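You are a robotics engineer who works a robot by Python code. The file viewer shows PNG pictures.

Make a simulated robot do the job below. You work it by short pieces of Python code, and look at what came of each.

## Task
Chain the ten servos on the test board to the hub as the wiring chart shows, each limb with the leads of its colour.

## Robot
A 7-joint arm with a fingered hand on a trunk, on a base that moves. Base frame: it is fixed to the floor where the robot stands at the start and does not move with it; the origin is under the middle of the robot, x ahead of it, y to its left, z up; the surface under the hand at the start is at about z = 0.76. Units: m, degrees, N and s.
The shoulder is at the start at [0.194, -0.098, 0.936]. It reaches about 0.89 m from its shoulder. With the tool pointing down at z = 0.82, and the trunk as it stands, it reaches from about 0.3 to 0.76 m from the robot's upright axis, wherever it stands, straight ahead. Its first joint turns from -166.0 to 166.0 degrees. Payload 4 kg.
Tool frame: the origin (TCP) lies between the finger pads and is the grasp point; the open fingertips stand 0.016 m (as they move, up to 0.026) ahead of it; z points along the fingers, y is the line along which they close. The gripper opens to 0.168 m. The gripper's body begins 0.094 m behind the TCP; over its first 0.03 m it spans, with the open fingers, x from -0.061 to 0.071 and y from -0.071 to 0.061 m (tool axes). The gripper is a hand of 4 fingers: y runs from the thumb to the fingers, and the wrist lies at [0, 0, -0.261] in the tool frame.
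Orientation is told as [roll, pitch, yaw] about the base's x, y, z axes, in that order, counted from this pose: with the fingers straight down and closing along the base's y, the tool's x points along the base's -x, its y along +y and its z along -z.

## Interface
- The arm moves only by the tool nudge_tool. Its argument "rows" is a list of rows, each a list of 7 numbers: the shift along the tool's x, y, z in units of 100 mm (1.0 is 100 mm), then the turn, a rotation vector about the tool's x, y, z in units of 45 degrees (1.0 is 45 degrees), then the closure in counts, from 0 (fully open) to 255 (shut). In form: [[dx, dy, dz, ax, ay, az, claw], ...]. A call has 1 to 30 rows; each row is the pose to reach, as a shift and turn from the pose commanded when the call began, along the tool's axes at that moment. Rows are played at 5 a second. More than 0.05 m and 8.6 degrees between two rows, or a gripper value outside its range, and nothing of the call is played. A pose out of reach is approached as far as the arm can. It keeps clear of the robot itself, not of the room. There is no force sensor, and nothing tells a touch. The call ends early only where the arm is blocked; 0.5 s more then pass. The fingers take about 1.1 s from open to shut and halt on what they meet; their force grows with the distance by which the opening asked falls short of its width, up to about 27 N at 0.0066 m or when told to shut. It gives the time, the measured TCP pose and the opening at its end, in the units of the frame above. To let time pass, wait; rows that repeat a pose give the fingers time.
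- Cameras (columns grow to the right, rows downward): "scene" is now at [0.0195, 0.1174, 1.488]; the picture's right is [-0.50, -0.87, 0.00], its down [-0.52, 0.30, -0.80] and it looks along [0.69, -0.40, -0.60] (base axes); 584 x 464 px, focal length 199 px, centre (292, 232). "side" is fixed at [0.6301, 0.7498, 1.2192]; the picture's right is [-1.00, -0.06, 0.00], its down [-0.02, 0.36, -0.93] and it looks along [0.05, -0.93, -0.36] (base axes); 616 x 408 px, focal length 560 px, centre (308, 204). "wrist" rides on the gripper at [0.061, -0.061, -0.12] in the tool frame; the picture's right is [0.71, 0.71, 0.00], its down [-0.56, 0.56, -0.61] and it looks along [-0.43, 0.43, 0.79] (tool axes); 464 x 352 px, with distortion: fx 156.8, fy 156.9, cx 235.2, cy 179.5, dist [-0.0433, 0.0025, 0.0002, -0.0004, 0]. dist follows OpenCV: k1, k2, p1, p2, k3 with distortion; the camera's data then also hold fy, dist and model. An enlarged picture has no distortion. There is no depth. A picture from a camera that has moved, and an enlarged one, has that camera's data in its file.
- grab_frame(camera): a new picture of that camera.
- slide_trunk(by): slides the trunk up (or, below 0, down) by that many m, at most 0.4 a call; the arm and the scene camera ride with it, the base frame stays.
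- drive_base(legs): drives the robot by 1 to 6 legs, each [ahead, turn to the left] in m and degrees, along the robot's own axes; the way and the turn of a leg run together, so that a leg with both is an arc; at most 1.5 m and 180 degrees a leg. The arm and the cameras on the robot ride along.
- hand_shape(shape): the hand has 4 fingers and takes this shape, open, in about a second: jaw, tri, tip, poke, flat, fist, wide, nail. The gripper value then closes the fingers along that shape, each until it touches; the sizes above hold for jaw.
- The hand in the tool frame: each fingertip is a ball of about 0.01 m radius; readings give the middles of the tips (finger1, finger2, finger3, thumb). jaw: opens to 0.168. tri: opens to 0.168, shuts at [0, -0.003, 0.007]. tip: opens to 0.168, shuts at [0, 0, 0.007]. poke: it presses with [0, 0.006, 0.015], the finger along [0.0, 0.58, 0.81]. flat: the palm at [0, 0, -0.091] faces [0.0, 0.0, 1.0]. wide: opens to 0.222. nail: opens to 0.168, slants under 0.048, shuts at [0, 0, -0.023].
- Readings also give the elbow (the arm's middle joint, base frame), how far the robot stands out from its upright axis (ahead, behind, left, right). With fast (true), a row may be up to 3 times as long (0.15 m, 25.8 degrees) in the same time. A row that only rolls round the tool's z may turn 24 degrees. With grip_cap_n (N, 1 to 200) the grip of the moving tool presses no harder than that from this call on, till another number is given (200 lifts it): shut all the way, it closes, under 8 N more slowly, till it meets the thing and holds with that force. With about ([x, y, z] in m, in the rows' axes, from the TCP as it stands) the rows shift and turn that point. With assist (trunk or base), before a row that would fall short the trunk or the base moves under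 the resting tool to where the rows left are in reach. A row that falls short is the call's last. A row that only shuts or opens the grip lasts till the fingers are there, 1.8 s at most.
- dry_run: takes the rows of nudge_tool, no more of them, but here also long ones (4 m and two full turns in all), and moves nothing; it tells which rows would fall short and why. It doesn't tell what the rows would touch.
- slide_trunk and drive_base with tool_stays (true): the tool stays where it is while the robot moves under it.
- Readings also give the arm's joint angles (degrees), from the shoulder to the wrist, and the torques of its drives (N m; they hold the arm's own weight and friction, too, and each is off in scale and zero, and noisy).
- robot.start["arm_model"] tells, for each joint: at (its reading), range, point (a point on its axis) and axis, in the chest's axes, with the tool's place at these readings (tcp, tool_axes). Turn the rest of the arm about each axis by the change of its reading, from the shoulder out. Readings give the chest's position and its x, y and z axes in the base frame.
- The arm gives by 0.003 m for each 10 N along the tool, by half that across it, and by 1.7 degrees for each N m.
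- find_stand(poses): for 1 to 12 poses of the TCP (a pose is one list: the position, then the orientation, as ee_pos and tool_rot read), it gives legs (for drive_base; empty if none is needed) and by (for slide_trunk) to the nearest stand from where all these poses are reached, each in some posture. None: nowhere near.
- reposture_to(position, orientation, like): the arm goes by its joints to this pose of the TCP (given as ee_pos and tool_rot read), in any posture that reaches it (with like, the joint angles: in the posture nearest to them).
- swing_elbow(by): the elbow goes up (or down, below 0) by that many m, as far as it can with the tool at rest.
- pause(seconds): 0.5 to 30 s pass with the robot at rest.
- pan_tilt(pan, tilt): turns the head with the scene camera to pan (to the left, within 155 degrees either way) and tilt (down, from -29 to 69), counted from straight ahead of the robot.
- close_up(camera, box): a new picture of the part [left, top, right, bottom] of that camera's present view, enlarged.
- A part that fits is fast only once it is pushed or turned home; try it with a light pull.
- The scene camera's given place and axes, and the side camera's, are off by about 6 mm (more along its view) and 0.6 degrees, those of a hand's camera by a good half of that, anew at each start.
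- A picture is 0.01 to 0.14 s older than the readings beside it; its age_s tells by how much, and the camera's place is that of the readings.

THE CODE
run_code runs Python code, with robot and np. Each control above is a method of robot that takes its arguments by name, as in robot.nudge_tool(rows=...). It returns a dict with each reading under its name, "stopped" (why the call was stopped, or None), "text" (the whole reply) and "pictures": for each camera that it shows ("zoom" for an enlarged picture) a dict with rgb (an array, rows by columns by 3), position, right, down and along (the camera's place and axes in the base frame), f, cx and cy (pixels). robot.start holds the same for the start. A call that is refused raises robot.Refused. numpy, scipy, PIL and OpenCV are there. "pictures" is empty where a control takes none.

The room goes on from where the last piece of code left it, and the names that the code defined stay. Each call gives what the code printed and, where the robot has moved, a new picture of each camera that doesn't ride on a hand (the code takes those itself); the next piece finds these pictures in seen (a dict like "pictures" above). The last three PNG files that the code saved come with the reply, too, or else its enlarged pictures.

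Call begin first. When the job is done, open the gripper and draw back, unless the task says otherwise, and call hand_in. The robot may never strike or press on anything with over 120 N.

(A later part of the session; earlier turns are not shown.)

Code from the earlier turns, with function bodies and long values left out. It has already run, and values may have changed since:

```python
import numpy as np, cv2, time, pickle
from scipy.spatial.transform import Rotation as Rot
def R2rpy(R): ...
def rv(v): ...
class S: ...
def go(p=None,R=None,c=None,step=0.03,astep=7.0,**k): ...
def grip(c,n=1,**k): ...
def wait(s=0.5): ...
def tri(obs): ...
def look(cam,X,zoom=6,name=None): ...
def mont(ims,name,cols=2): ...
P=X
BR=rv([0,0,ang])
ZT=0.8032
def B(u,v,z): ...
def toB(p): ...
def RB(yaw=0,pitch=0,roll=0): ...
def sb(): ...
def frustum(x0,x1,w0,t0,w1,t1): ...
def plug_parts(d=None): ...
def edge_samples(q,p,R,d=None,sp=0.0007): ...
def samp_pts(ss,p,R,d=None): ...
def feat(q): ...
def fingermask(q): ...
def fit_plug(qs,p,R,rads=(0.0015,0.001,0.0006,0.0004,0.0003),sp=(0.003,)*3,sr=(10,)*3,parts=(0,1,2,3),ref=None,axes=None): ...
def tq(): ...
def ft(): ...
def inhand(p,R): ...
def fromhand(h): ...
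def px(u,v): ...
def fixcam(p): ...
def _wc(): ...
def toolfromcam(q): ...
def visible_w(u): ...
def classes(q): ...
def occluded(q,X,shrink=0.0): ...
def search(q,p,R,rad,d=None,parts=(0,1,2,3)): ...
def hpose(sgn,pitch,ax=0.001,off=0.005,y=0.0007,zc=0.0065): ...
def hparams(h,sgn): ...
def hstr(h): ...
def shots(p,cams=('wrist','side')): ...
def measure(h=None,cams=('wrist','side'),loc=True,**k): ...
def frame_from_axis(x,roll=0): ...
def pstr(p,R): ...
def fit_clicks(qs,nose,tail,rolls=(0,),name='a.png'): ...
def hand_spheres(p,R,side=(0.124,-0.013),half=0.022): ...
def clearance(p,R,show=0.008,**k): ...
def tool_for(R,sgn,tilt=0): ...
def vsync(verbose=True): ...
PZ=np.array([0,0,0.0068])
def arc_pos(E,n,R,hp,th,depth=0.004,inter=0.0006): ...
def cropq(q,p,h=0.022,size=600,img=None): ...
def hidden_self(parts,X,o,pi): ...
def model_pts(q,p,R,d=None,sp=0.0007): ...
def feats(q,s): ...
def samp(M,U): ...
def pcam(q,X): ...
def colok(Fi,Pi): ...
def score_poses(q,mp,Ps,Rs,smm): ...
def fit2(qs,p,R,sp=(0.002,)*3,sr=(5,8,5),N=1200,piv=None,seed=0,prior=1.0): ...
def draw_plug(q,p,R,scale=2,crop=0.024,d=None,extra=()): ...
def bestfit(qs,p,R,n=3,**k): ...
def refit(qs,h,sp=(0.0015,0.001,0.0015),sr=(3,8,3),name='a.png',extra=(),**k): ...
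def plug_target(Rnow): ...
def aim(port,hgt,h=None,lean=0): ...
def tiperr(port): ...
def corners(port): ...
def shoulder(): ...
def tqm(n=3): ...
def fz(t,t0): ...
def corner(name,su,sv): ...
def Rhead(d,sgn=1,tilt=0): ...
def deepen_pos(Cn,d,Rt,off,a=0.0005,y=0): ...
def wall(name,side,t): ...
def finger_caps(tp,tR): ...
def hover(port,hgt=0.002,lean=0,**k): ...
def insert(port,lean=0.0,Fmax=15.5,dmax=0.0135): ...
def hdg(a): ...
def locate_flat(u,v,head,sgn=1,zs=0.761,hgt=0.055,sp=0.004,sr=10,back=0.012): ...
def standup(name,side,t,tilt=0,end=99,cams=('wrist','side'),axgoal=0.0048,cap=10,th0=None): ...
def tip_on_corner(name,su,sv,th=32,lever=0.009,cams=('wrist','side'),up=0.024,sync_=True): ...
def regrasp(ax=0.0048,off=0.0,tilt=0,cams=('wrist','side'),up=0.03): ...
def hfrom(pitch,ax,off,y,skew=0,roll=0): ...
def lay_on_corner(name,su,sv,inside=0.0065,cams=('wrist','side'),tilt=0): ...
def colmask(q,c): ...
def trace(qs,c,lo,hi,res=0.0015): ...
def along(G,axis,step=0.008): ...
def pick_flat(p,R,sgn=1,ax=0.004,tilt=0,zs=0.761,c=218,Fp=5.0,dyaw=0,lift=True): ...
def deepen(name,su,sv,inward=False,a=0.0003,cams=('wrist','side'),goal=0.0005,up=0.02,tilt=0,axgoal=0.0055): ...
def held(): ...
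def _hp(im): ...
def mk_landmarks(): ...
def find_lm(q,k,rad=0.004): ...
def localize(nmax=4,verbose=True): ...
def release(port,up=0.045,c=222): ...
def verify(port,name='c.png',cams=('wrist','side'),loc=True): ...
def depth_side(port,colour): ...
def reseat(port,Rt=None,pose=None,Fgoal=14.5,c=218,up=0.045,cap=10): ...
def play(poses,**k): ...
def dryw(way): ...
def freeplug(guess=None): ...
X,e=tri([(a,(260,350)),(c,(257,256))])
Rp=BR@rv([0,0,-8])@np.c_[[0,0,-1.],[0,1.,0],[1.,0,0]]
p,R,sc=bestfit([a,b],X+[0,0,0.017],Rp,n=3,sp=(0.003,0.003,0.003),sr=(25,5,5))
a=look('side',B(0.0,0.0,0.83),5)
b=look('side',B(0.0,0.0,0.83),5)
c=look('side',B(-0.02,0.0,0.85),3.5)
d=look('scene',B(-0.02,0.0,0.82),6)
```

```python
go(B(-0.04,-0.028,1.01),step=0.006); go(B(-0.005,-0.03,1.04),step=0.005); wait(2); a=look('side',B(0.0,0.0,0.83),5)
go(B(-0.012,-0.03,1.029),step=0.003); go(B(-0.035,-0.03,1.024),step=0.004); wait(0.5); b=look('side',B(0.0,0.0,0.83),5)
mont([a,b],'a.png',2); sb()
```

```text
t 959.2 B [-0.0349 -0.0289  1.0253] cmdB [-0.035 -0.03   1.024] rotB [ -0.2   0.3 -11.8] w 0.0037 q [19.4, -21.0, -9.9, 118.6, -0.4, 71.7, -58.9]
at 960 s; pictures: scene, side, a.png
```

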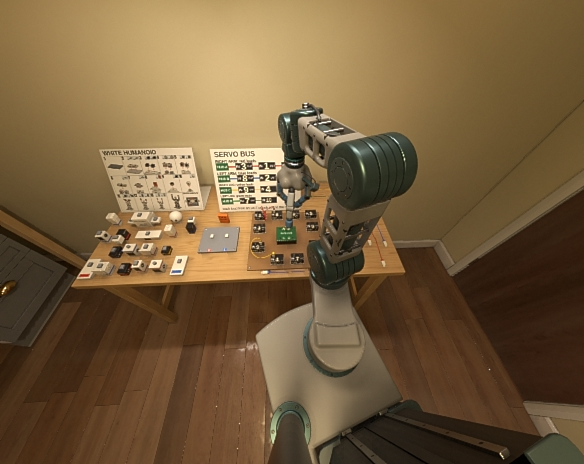

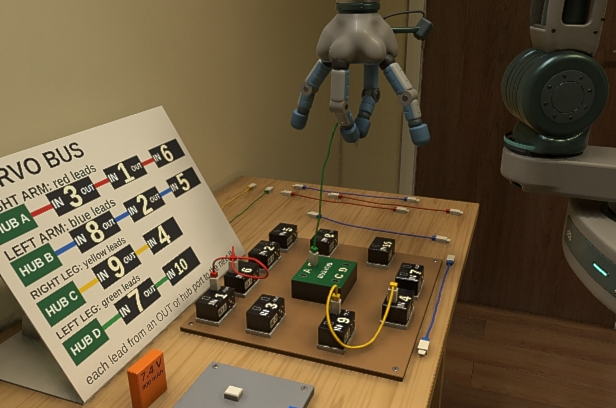

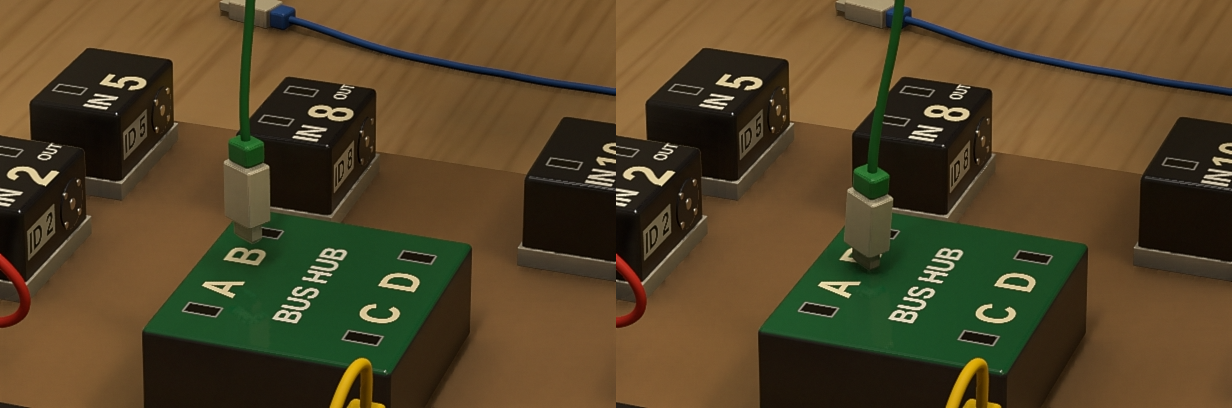

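```python
go(B(-0.06,-0.042,1.018),step=0.004); wait(0.5); a=look('side',B(0.0,0.0,0.83),5)
go(B(-0.08,-0.05,1.002),step=0.004); wait(0.5); b=look('side',B(0.0,0.0,0.83),5); c=look('wrist',B(0.0,0.0,0.81),4)
mont([a,b,c],'a.png',3); sb()
```

```text
t 966.4 B [-0.0799 -0.0495  1.0033] cmdB [-0.08  -0.05   1.002] rotB [ -0.1   0.4 -11.8] w 0.0037 q [21.2, -22.9, -19.1, 131.4, -0.3, 68.1, -58.9]
at 966 s; pictures: scene, side, a.png
```

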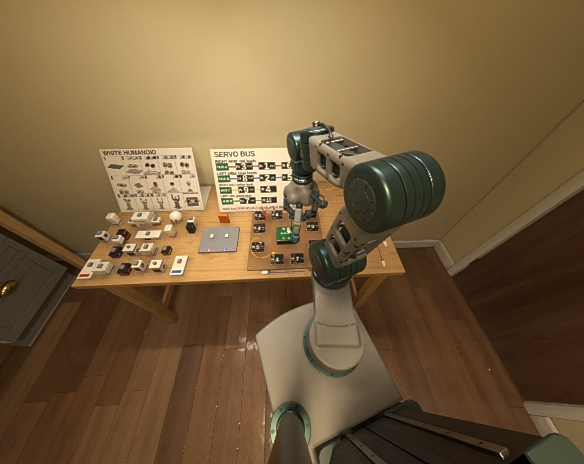

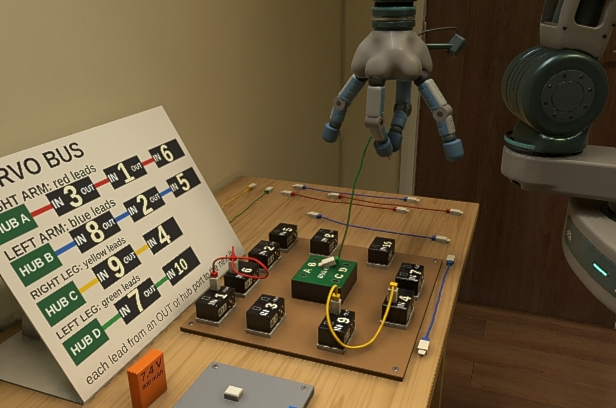

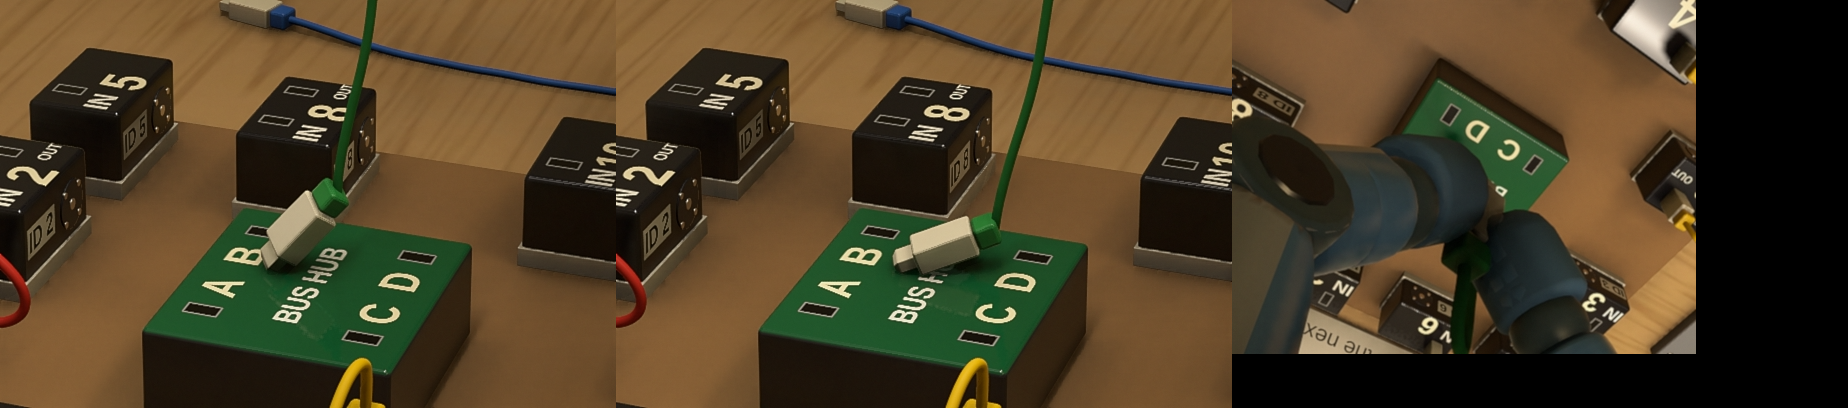

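```python
go(B(-0.115,-0.05,0.96),RB(5),step=0.005,astep=3); wait(0.5); a=look('side',B(-0.04,0.0,0.85),3.5)
go(B(-0.135,-0.045,0.92),RB(40),step=0.005,astep=4); wait(0.5); b=look('side',B(-0.04,0.0,0.85),3.5)
go(B(-0.13,-0.04,0.88),RB(80,0,5),step=0.005,astep=4); wait(0.5); c=look('side',B(-0.04,0.0,0.85),3.5); d=look('scene',B(-0.04,0,0.82),5)
mont([a,b,c,d],'a.png',2); sb()
```

```text
t 975.4 B [-0.129  -0.039   0.8809] cmdB [-0.13 -0.04  0.88] rotB [ 1.  -4.9 79.9] w 0.0037 q [56.8, -76.0, 2.5, 138.8, -5.0, 35.7, -130.4]
at 975 s; pictures: scene, side, a.png
```

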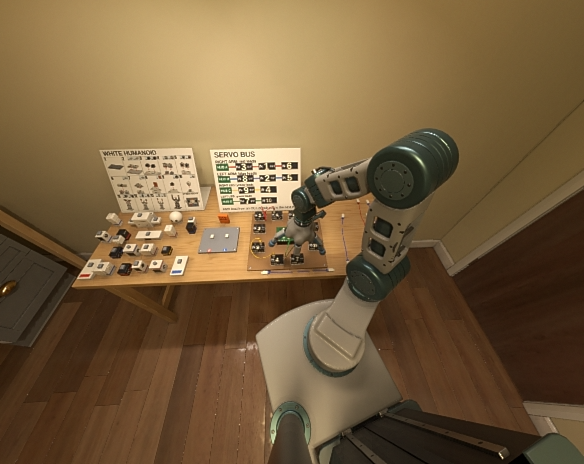

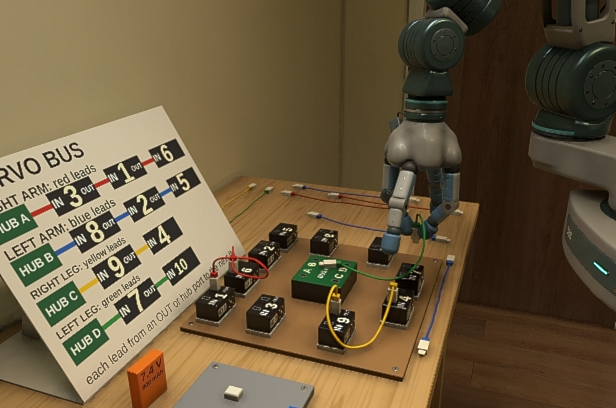

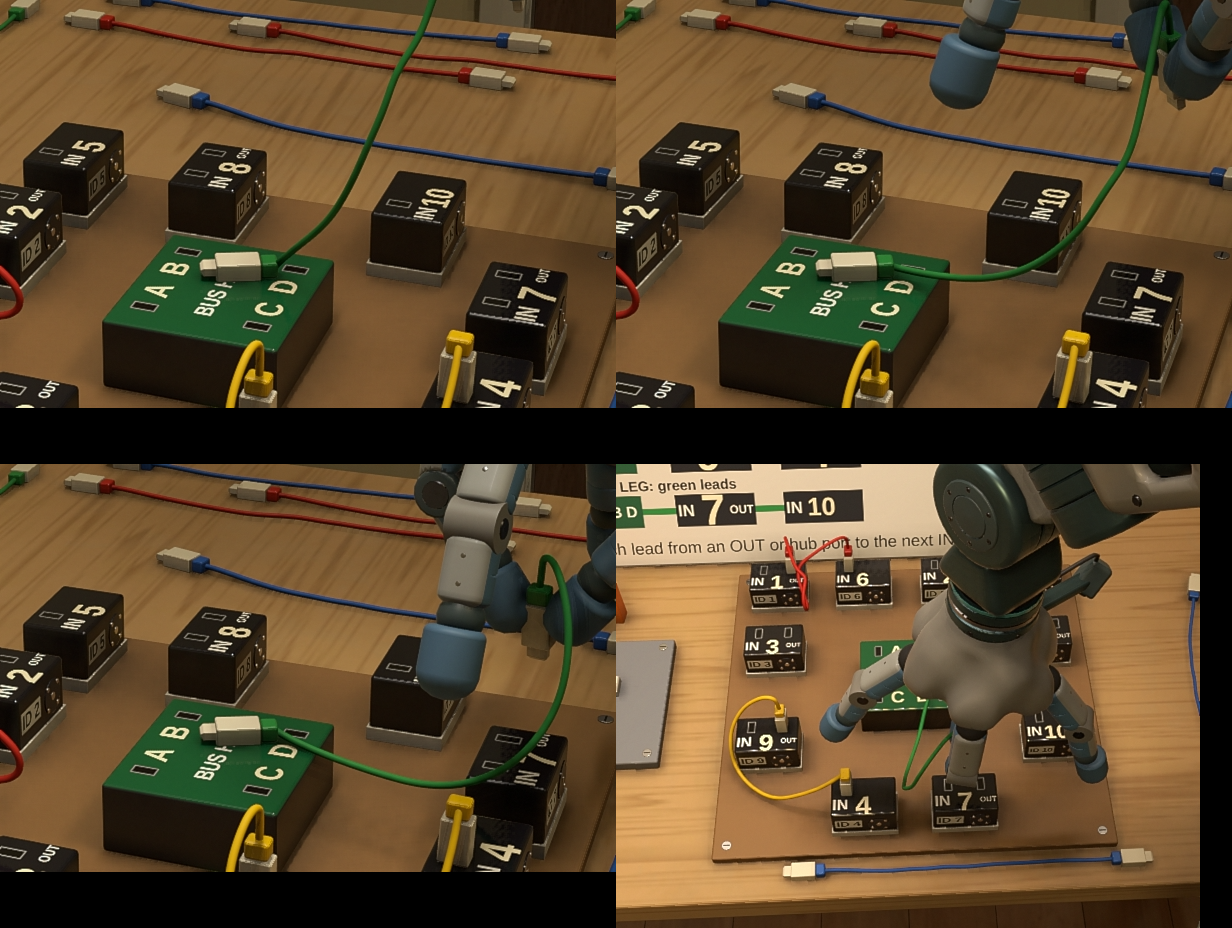

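```python
go(B(-0.12,-0.03,0.855),RB(90,0,10),step=0.005,astep=4); wait(0.5); vsync(); h=measure(loc=False,n=3,sr=(3,8,3))
pt,Rt=aim('i7',0.002); print(R2rpy(BR.T@Rt).round(1),clearance(pt-[0,0,0.009],Rt,side=(0.097,0.005),half=0.013,show=0.01),clearance(pt-[0,0,0.009],Rt,half=0.021,show=0.01))
mont(S.ims+[look('side',B(-0.08,0.0,0.83),4)],'a.png',3)
```

```text
loc 11 d [-0.7  0.   0.3] sig [0.19 0.24 0.12] res 10.5 tcp-cmd [-1.69 -0.16  1.53]
{'pitch': 79.3, 'ax': 0.0044, 'off': 0.0018, 'y': 0.001} skew -1.1 roll 5.3 [0.32, 0.33] [(0.0, 0.1, -0.1), (0.1, 1.1, -0.8)]
[  1.1 -10.7  95.1] {'pinch+1/s7': np.float64(4.7), 'side-1/plug_i4': np.float64(-3.6), 'pinch-1/s7': np.float64(4.7)} {'pinch+1/s7': np.float64(4.8), 'pinch-1/s7': np.float64(8.3)}
at 978 s; pictures: scene, side, a.png
```

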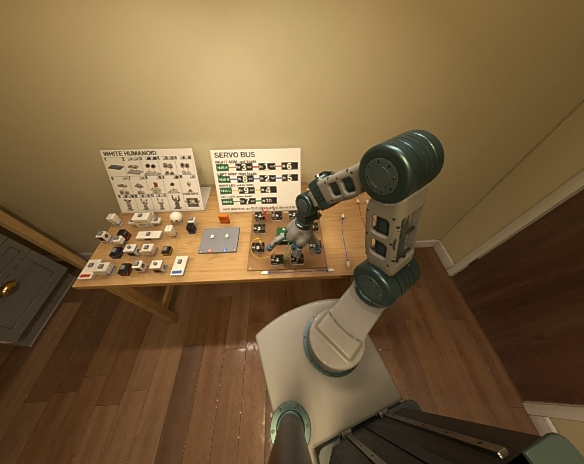

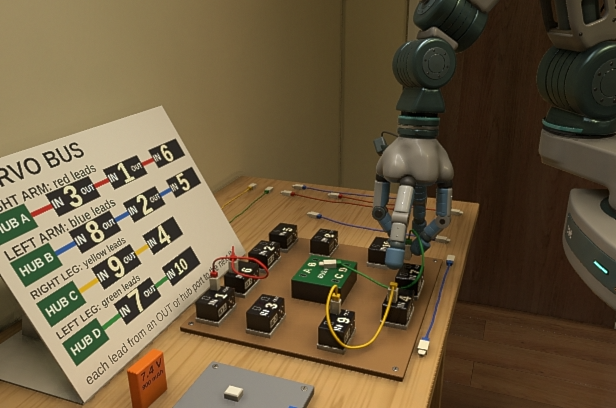

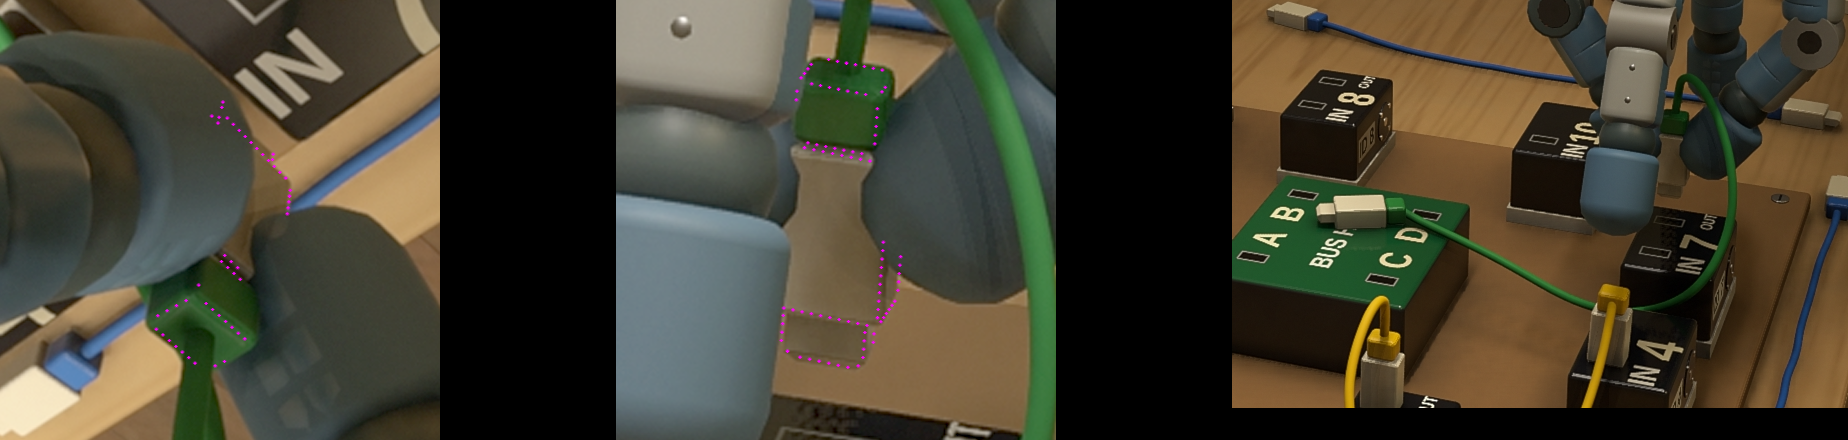

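```python
src='''
S.xt=np.zeros(3)
def aim(port,hgt,h=None,lean=0):
    """tool pose that puts the nose tip hgt over the port; S.xt: extra turn (board axes, deg) about the tip"""
    h=S.h if h is None else h; Rp=plug_target(S.R@h[1]); Rt=Rp@h[1].T
    if lean:
        e=Rot.from_matrix(Rt@S.cR.T).as_rotvec(); Rt=Rot.from_rotvec(-BR[:,0]*(e@BR[:,0])*lean).as_matrix()@Rt
    Rt=rv(BR@S.xt)@Rt
    return P[port]+[0,0,hgt]-Rt@(h[0]+h[1][:,0]*0.017),Rt
'''
open('lib28.py','w').write(src); exec(src)
S.xt=np.array([3.,0,-1]); e,a=hover('i7',sr=(2.5,4,1.5),sp=(0.001,0.0007,0.001)); sb()
mont(S.ims+[look('side',B(-0.11,0.01,0.83),5)],'a.png',3)
```

```text
rot [  0.9 -13.7  94.1] {'side-1/plug_i4': np.float64(-0.1)}
loc 12 d [ 0.5  0.2 -0.5] sig [0.08 0.13 0.09] res 12.2 tcp-cmd [-0.09  0.56 -0.83]
{'pitch': 79.6, 'ax': 0.0042, 'off': 0.0018, 'y': 0.001} skew -0.9 roll 5.8 [0.33, 0.25] [(0.0, 0.0, -0.0), (0.0, 0.1, -0.0)]
  i7: tip du -0.17 dv 0.59 dz 1.44 mm; tilt about u 3.1 v 0.2 yaw -1.7
t 981.2 B [-0.117  -0.0324  0.832 ] cmdB [-0.117  -0.0324  0.832 ] rotB [  0.9 -13.5  94. ] w 0.0037 q [66.5, -76.5, 18.4, 133.9, -13.8, 22.5, -150.8]
at 981 s; pictures: scene, side, a.png
```

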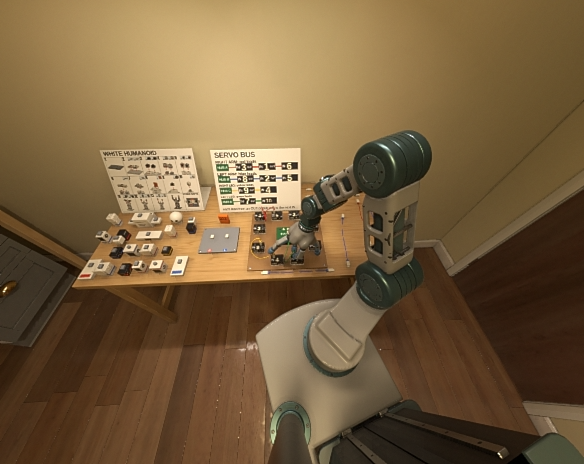

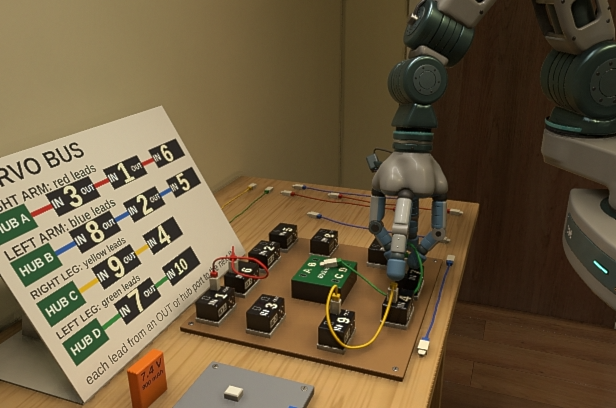

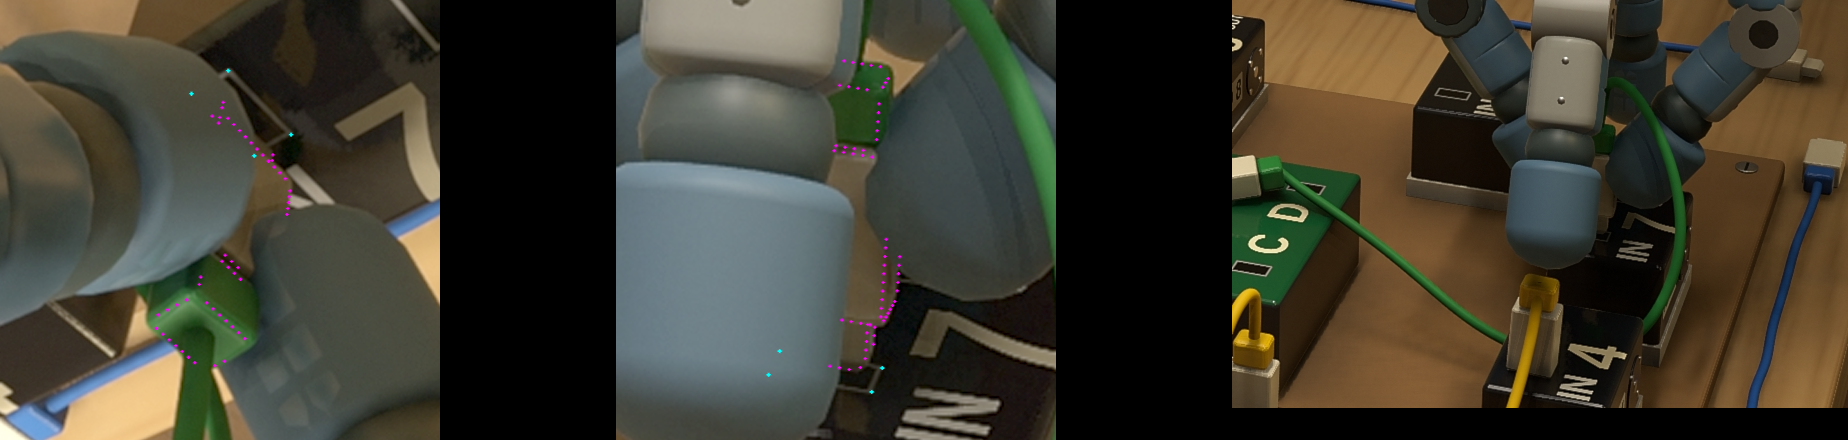

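```python
ok=insert('i7'); print(ok,ft())
mont(S.ims+[look('side',B(-0.11,0.01,0.83),5)],'a.png',3)
```

```text
push [(2, 2.5, 0.9), (4, 5.0, 2.2), (6, 8.0, 2.4), (8, 10.8, 4.0), (9, 9.7, 4.4), (10, 2.2, 7.8), (11, 5.1, 8.3)]
{'pitch': 75.6, 'ax': -0.0002, 'off': 0.0012, 'y': 0.001} skew 1.2 roll 5.2 [0.37, 0.2] [(5.1, 10.4, -0.5), (5.2, 10.8, -0.5)]
  i7: tip du -0.00 dv -0.81 dz -5.13 mm; tilt about u -0.9 v 2.0 yaw -0.5
False w=4.1 f2=[ 0.1 10.8  5. ] th=[-0.2 -9.2  5.6] side=[97.4  5. ] z=0.8212 tq=[-11.89, -2.67]
at 991 s; pictures: scene, side, a.png
```

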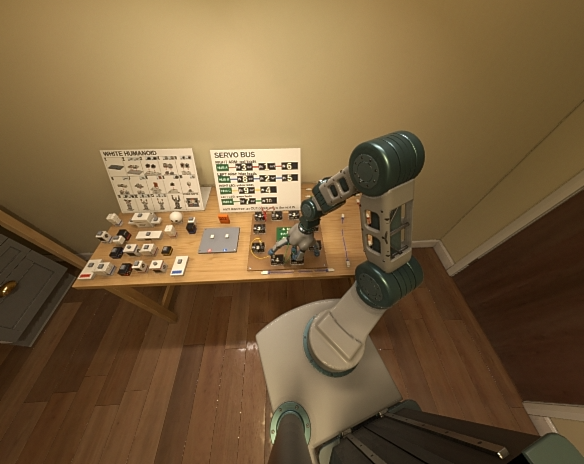

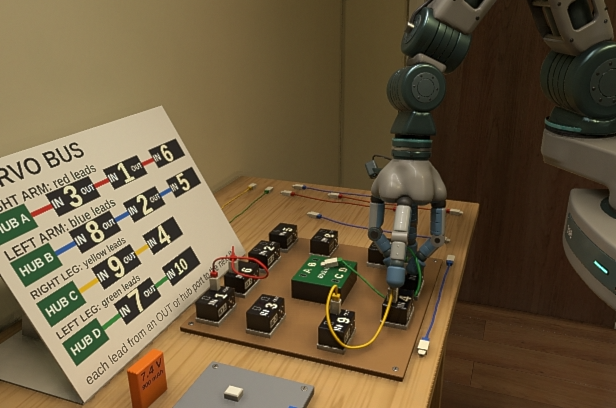

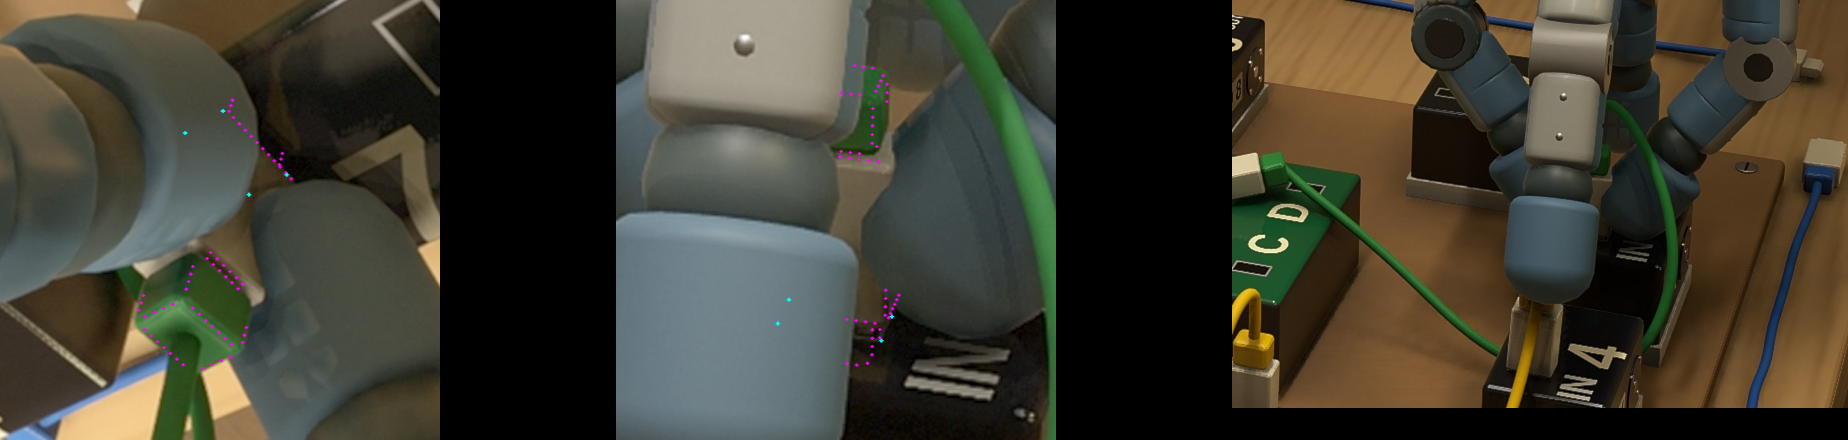

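```python
src='''
def press(port,Rt=None,hgt=0.0175,cap=12,Fgoal=15.5,dmax=0.0085,up=0.045,copen=226,fin=222):
    """the plug stands loosely in its port between the fingers: grip it anew and push it home"""
    Rt=S.cR if Rt is None else Rt; go(S.cp+[0,0,0.0015],step=0.001); grip(copen); wait(0.5); vsync(False)
    g=P[port]+[0,0,hgt]-Rt@np.array([0,0,0.0065]); go(g,Rt,step=0.002,astep=2); wait(0.5)
    grip(255,grip_cap_n=cap); t0=tqm(2); print(ft()); z0=S.p[2]; log=[]
    for d in np.arange(0.002,dmax+1e-6,0.001):
        go(g-[0,0,d],step=0.001); F=fz(tqm(1),t0); log.append((F,round(float(z0-S.p[2])*1e3,1)))
        if F>Fgoal: break
    print('press',log); z=S.cp.copy(); log=[]; zero=None
    for dz in np.arange(0.002,0.0091,0.001):
        go(z+[0,0,dz],step=0.001); F=fz(tqm(1),t0); log.append(F)
        if zero is None and F<1: zero=S.cp.copy()
        if F<-2.8: break
    print('pull',log)
    if F>-2.8: print('NO HOLD'); return False
    go(zero-[0,0,0.001],step=0.001); grip(fin); wait(0.5); S.used.add(port)
    go(S.cp+[0,0,up],step=0.005); wait(0.5); return verify(port)
'''
open('lib29.py','w').write(src); exec(src)
print(press('i7',RB(90,0,10))); sb()
```

```text
w=11.7 f2=[-0.2 14.5  5.6] th=[  0.3 -13.    5.7] side=[112.6  -4.2] z=0.8266 tq=[-13.65, -3.43]
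press [(4.6, 0.5), (5.0, 0.6), (9.2, 0.5), (10.0, 0.7), (9.4, 3.3), (11.0, 3.6), (12.5, 3.9)]
pull [8.7, 8.3, 4.0, 1.4, -1.6, -7.9]
verify [0.39, 0.42]  i7: tip du 0.03 dv -0.10 dz -5.24 mm; tilt about u -2.4 v 0.3 yaw 0.3
False
t 1015.7 B [-0.1181 -0.029   0.8695] cmdB [-0.1183 -0.0297  0.8691] rotB [  0.  -10.3  90.1] w 0.0218 q [63.5, -78.3, 9.4, 134.7, -10.0, 30.1, -142.5]
at 1016 s; pictures: scene, side, c.png
```

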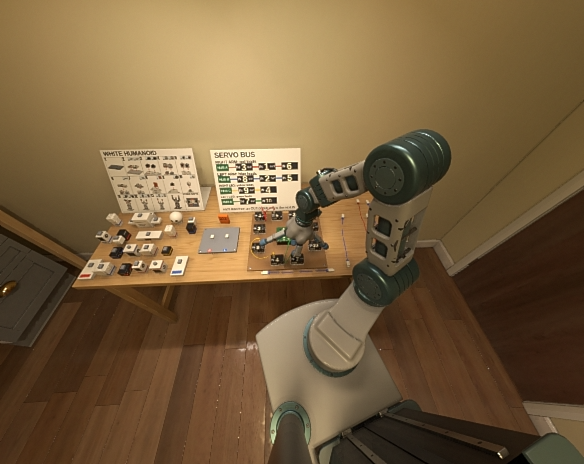

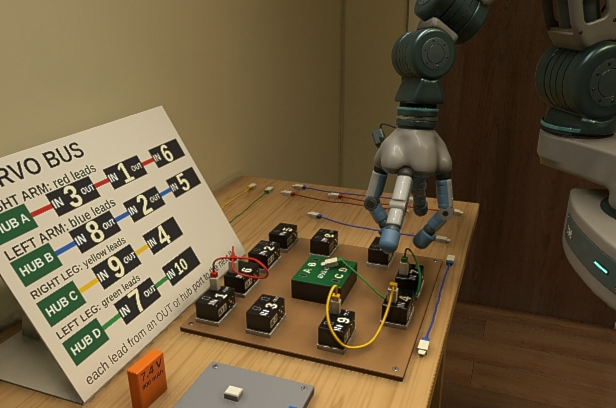

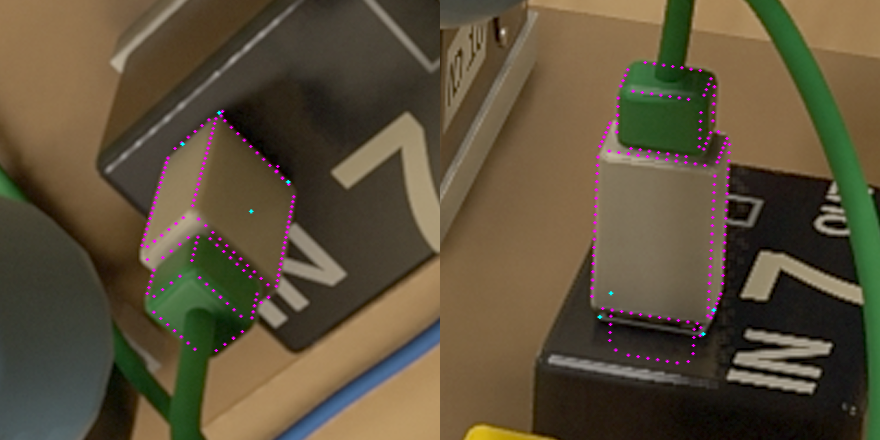

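```python
src='''
def reseat(port,Rt=None,pose=None,Fgoal=17,c=220,up=0.045,cap=14,hgt=0.0175,dmax=0.009):
    Rt=S.cR if Rt is None else Rt; top=P[port]+[0,0,hgt]
    at=top if pose is None else pose[0]-pose[1][:,0]*0.0055
    g=at-Rt@np.array([0,0,0.0065]); print({k:float(v) for k,v in clearance(g-[0,0,0.003],Rt,side=(0.11,-0.002),half=0.02,show=0.003).items()})
    go(np.r_[g[:2],max(S.cp[2],g[2]+0.03)],Rt,c=c,step=0.006); go(g+[0,0,0.02],step=0.005); wait(0.5); vsync(False); go(g,step=0.003); wait(0.5)
    grip(226); grip(255,grip_cap_n=cap); t0=tqm(2); print(ft()); g2=top-Rt@np.array([0,0,0.0065]); log=[]; z0=S.p[2]
    if pose is not None: go(np.r_[g2[:2],g[2]-0.001],step=0.001)
    for d in np.arange(0.002,dmax+1e-6,0.001):
        go(np.r_[g2[:2],g[2]-d],step=0.001); F=fz(tqm(1),t0); log.append((F,round(float(z0-S.p[2])*1e3,1)))
        if F>Fgoal: break
    print('press',log); z=S.cp.copy(); go(z+[0,0,0.003],step=0.001); wait(0.5); grip(222); wait(0.5); go(S.cp+[0,0,up],step=0.005); wait(0.5)
    return verify(port)
'''
open('lib30.py','w').write(src); exec(src)
print(reseat('i7',RB(90,0,10))); sb()
```

```text
{}
w=9.7 f2=[-0.3 12.8  5.7] th=[ -0.2 -13.1   5.4] side=[110.6  -2.1] z=0.8266 tq=[-14.21, -4.02]
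press [(3.7, 0.3), (8.3, 0.8), (11.7, 1.9), (12.8, -0.1), (13.1, 2.2), (12.8, 2.4), (19.3, 2.6)]
verify [0.36, 0.43]  i7: tip du -0.13 dv 0.61 dz -7.18 mm; tilt about u 0.1 v 0.4 yaw 0.5
True
t 1035.9 B [-0.1188 -0.0301  0.8676] cmdB [-0.1183 -0.0297  0.8671] rotB [  0.3 -10.   90. ] w 0.021 q [62.5, -77.1, 9.3, 135.3, -9.9, 30.0, -142.7]
at 1036 s; pictures: scene, side, c.png
```

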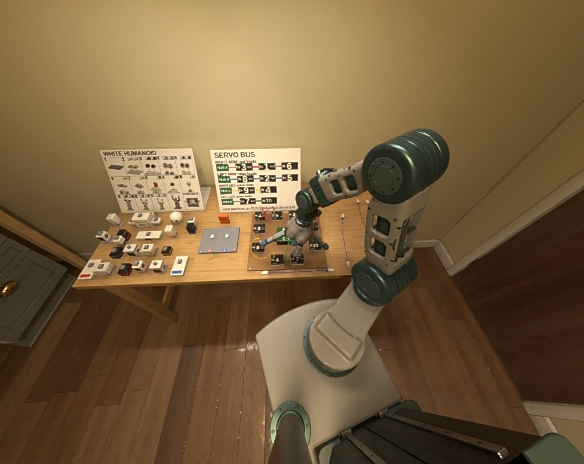

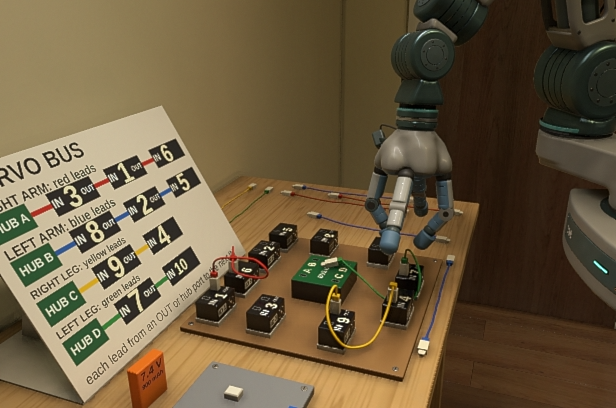

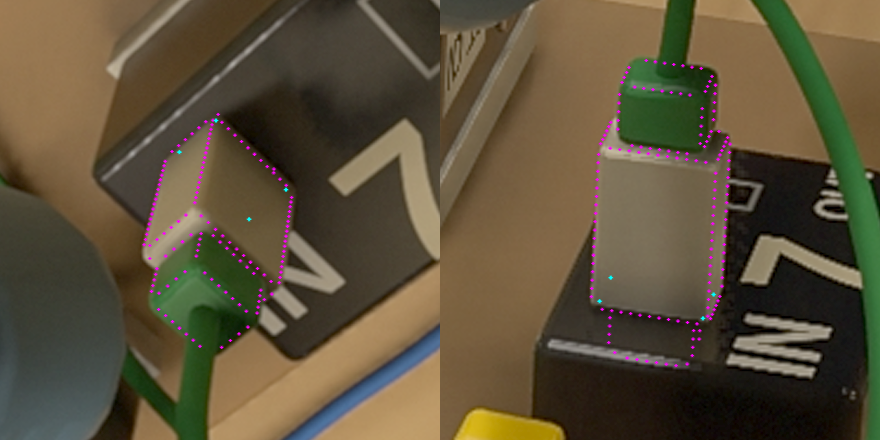

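```python
S.xt=np.zeros(3)
go(S.cp+[0,0,0.05],RB(80),step=0.008); go(B(-0.03,-0.01,0.92),RB(10),step=0.015,astep=6)
p,R=locate_flat(-0.002,-0.01,8,-1,zs=ZT,hgt=0.075,sp=0.006,sr=12); sb()
mont([S.q,draw_plug(S.q,p,R),look('side',B(-0.06,0,0.82),4)],'a.png',3)
for tilt in (0,5,8):
  for dy in (0,-8,8):
    Rt=rv([0,0,dy])@tool_for(R,-1,tilt); g=p-R[:,0]*0.004; g[2]=ZT+0.0097; g=g-Rt@PZ
    print(tilt,dy,{k:float(v) for k,v in {**clearance(g,Rt,show=0.006),**{k+'*':v for k,v in clearance(g,Rt,side=(0.115,-0.006),half=0.014,show=0.006).items()}}.items() if k[0]=='s'})
```

```text
found B [-0.0053 -0.0131  0.8072] heading 19.8 down 0.3 roll -0.1 wide [-0.339  0.941 -0.002] [0.4] [(0.0, 0.1, -0.0), (0.0, 0.1, -0.0)]
t 1043.1 B [ 0.006  -0.0012  0.8787] cmdB [ 0.0051 -0.0005  0.8782] rotB [0.2 0.  7.9] w 0.0277 q [44.8, -57.9, 22.8, 110.2, -0.3, 47.0, -67.1]
0 0 {}
0 -8 {'side+1/plug_i7': -4.3, 'side+1/plug_i7*': -8.7}
0 8 {}
5 0 {'side-1/s6*': 3.8}
5 -8 {'side+1/plug_i7': 3.0, 'side+1/plug_i7*': -4.4, 'side-1/s6*': 3.5}
5 8 {}
8 0 {'side-1/s6': 1.5, 'side-1/s6*': -1.0}
8 -8 {'side-1/s6': 2.2, 'side+1/plug_i7*': -0.0, 'side-1/s6*': -1.4}
8 8 {'side-1/s6': 2.5, 'side-1/s6*': 4.5}
at 1043 s; pictures: scene, side, a.png
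```

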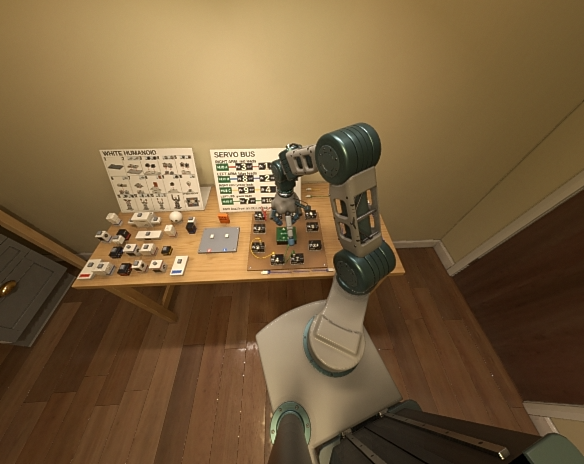

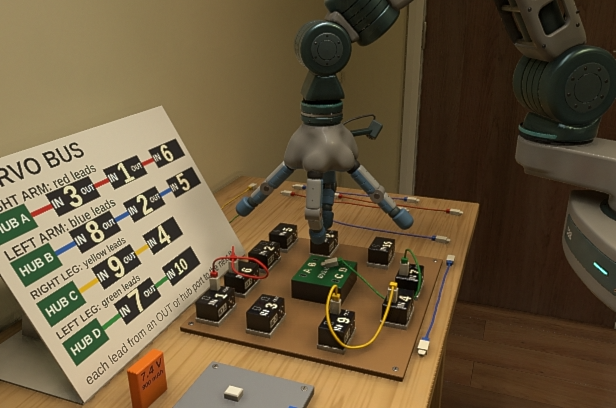

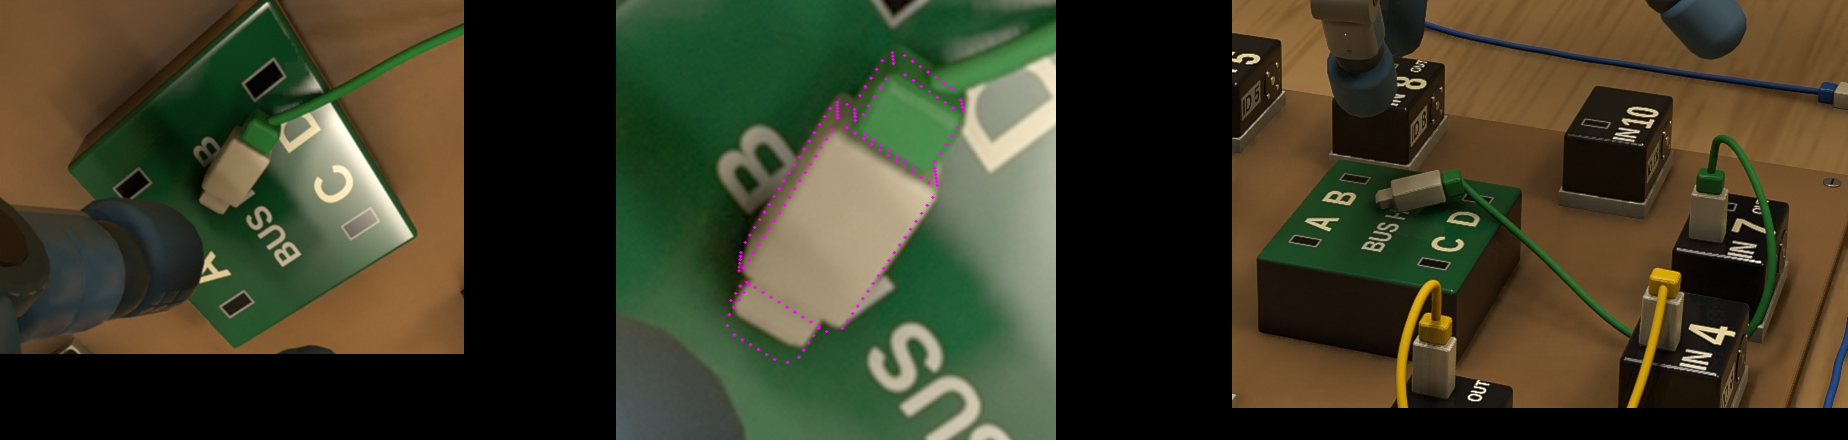

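```python
vsync(); qs=shots(p)
p2,R2,sc=bestfit(qs,p+[0,0,0.003],R@rv([0,12,0]),n=4,sp=(0.002,0.002,0.002),sr=(6,6,5)); print(pstr(p2,R2),sc,S.spread); S.pl=(p2,R2)
mont([draw_plug(q,p2,R2) for q in qs],'a.png')
for ax in (0.004,0.005,0.006): print(ax,'pinch point height over the hub',(p2-R2[:,0]*ax)[2]-ZT)
```

```text
loc 12 d [ 0.6 -0.8  0.8] sig [0.17 0.13 0.05] res 5.6 tcp-cmd [ 1.02 -0.38  0.72]
B [-0.0056 -0.0143  0.8098] heading 22.7 down 13.1 roll -1.9 wide [-0.392  0.919 -0.033] [0.46, 0.5] [(0.0, 0.1, -1.2), (0.0, 0.1, -1.5), (0.0, 0.1, -1.6)]
0.004 pinch point height over the hub 0.007533193186852527
0.005 pinch point height over the hub 0.007759285826948736
0.006 pinch point height over the hub 0.007985378467044835
at 1043 s; pictures: a.png
```

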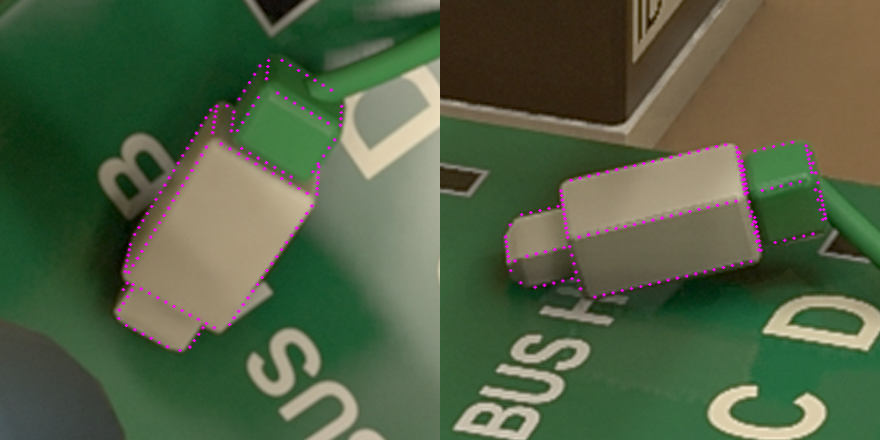

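```python
src='''
def pick_pose(p,R,sgn,ax=0.005,zs=ZT,tilt=0,c=222,Fp=3.0,cams=('wrist','side'),up=0.018,dyaw=0):
    """pinch a plug whose full pose is known; the fingertips go down to its axis or to the surface"""
    S.sgn=sgn
    def plan(p,R):
        Rt=rv([0,0,dyaw])@Rhead(R[:,0]*[1,1,0],sgn,tilt); g=p-R[:,0]*ax; zt=zs+0.0097; low=g[2]<zt; g[2]=max(g[2],zt); return g-Rt@PZ,Rt,low
    g,Rt,low=plan(p,R)
    cl={**clearance(g,Rt,show=0.004),**clearance(g,Rt,side=(0.112,-0.003),half=0.014,show=0.004)}
    cl={k:float(v) for k,v in cl.items() if not(k.startswith('pinch') and v>-0.6 and k.split('/')[1] in('table','board','shub'))}; print(cl); assert all(v>-1 for v in cl.values())
    go(np.r_[g[:2],max(S.cp[2],g[2]+0.03)],Rt,c=c,step=0.01); go(g+[0,0,0.013],step=0.006); wait(0.5); vsync()
    qs=shots(p,cams); p,R,sc=bestfit(qs,p,R,n=2,sp=(0.0012,)*3,sr=(2,3,3)); print('seen',pstr(p,R),sc,S.spread); I=[draw_plug(q,p,R) for q in qs]; S.pl=(p,R)
    if sc[0]<0.28: mont(I,'a.png'); raise RuntimeError('poor fit')
    g,Rt,low=plan(p,R); go(g+[0,0,0.002],Rt,step=0.004); t0=tqm(2); F=0
    for dz in (np.arange(-0.0002,-0.003,-0.0008) if low else [0]):
        go(g+[0,0,dz],step=0.002); F=fz(tqm(1),t0)
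        if F>Fp: break
    print('down',round(dz,4),F,ft())
    grip(255,grip_cap_n=3); wait(0.5); print(ft()); S.p,S.R=g.copy(),Rt; h=inhand(p,R); g=S.cp.copy()
    play([(g+[0,0,d],Rt,255) for d in (0.001,0.002,0.003,0.004,0.006,0.009,0.013,up)]); wait(0.5); print(ft()); held(); vsync(False)
    measure(h,loc=False,cams=cams,sr=(4,8,3),n=2); mont(I+S.ims,'a.png',4)
'''
open('lib31.py','w').write(src); exec(src)
pick_pose(p2,R2,-1,ax=0.0048)
```

```text
{}
loc 10 d [-0.1 -0.3  0.4] sig [0.14 0.12 0.04] res 9.4 tcp-cmd [-1.3  -0.32 -0.09]
seen B [-0.0056 -0.0141  0.8098] heading 22.4 down 12.4 roll -1.8 wide [-0.387  0.922 -0.031] [0.42, 0.35] [(0.0, 0.0, -0.0)]
down -0.0002 3.4 w=21.1 f2=[ 0.2 19.7  7.7] th=[  1.3 -20.6   7.3] side=[124.2 -13. ] z=0.8206 tq=[-15.45, -3.47]
w=10.6 f2=[-0.2 14.9  6.3] th=[  0.3 -14.1   6.4] side=[119.5  -7.8] z=0.8201 tq=[-15.37, -3.16]
w=9.6 f2=[-0.9 15.5  6.8] th=[  0.3 -14.1   6.4] side=[111.2  -3.1] z=0.8369 tq=[-17.14, -4.28]
{'pitch': 11.5, 'ax': 0.0049, 'off': 0.0033, 'y': 0.0004} skew -0.9 roll 1.5 [0.41, 0.33] [(0.0, 0.1, -0.1)]
at 1054 s; pictures: scene, side, a.png
```

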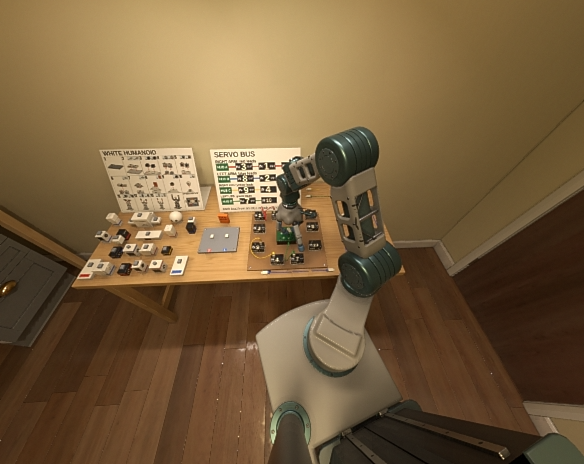

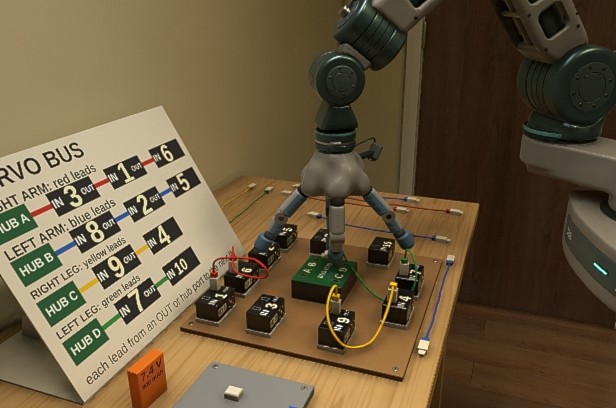

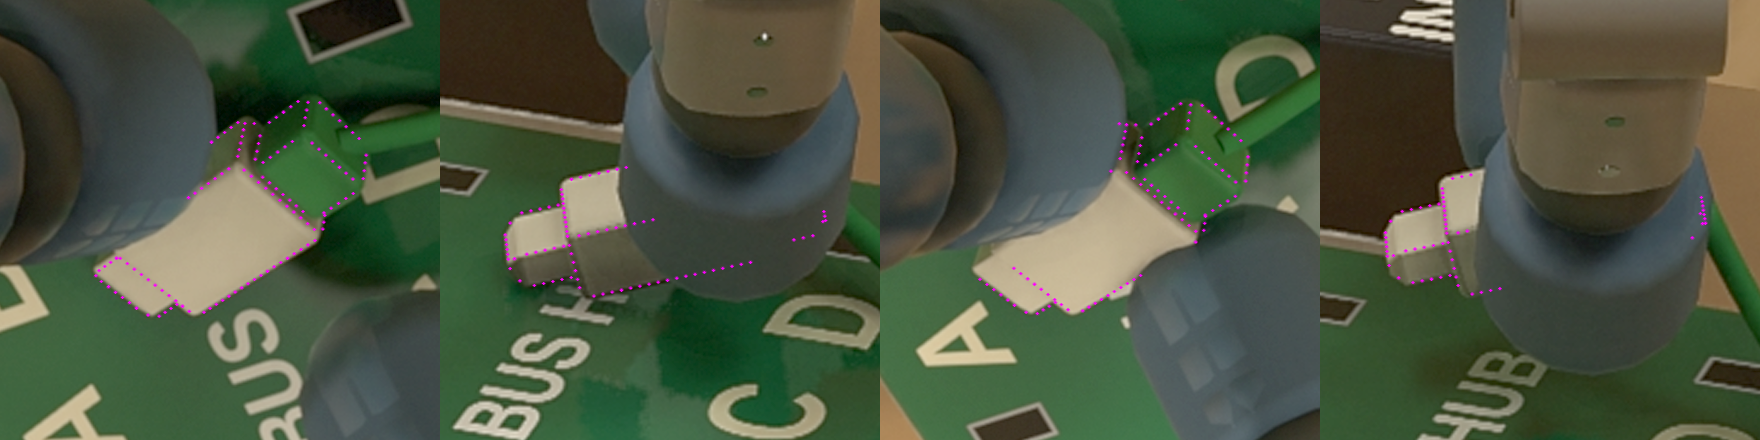

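```python
go(S.cp*[1,1,0]+[0,0,0.875],step=0.005); go(B(0.025,-0.035,0.875),RB(-45),step=0.005,astep=4); wait(0.5); held(); print(ft())
go(B(0.04,-0.045,0.84),step=0.005)
deepen('hub',1,-1); sb()
```

```text
w=9.6 f2=[-0.9 15.5  6.8] th=[  0.3 -14.1   6.4] side=[111.2  -3.1] z=0.8752 tq=[-16.98, -4.43]
{'side+1/shub': np.float64(3.0), 'pinch+1/shub': np.float64(0.8), 'side-1/s5': np.float64(3.0), 'pinch-1/shub': np.float64(0.8)}
loc 11 d [ 0.4 -0.2 -1.3] sig [0.18 0.15 0.05] res 10.3 tcp-cmd [ 0.11  0.26 -0.26]
{'pitch': 11.9, 'ax': 0.0046, 'off': 0.0029, 'y': 0.0} skew -0.6 roll 0.4 [0.43, 0.39] [(0.0, 0.1, -0.1)]
{'pitch': 5.3, 'ax': 0.0048, 'off': 0.0021, 'y': -0.0} skew -1.0 roll -0.5 [0.41, 0.42] [(0.1, 0.1, -0.0)]
{'pitch': -0.1, 'ax': 0.0047, 'off': -0.0012, 'y': -0.0006} skew -0.8 roll -0.5 [0.42, 0.44] [(0.0, 0.0, -0.0)]
{'pitch': -2.8, 'ax': 0.0047, 'off': -0.001, 'y': -0.0004} skew -0.8 roll 1.9 [0.44, 0.44] [(0.0, 0.1, -0.0)]
w=8.6 f2=[ 0.3 10.7  6. ] th=[  0.  -11.7   5.8] side=[111.2  -3.1] z=0.8362 tq=[-18.26, -4.25]
t 1071.7 B [ 0.0397 -0.0458  0.8362] cmdB [ 0.0397 -0.0458  0.8362] rotB [ -0.3   0.4 -45.1] w 0.0086 q [45.1, -49.9, 30.6, 108.1, -0.3, 41.7, -22.6]
at 1072 s; pictures: scene, side, a.png
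```

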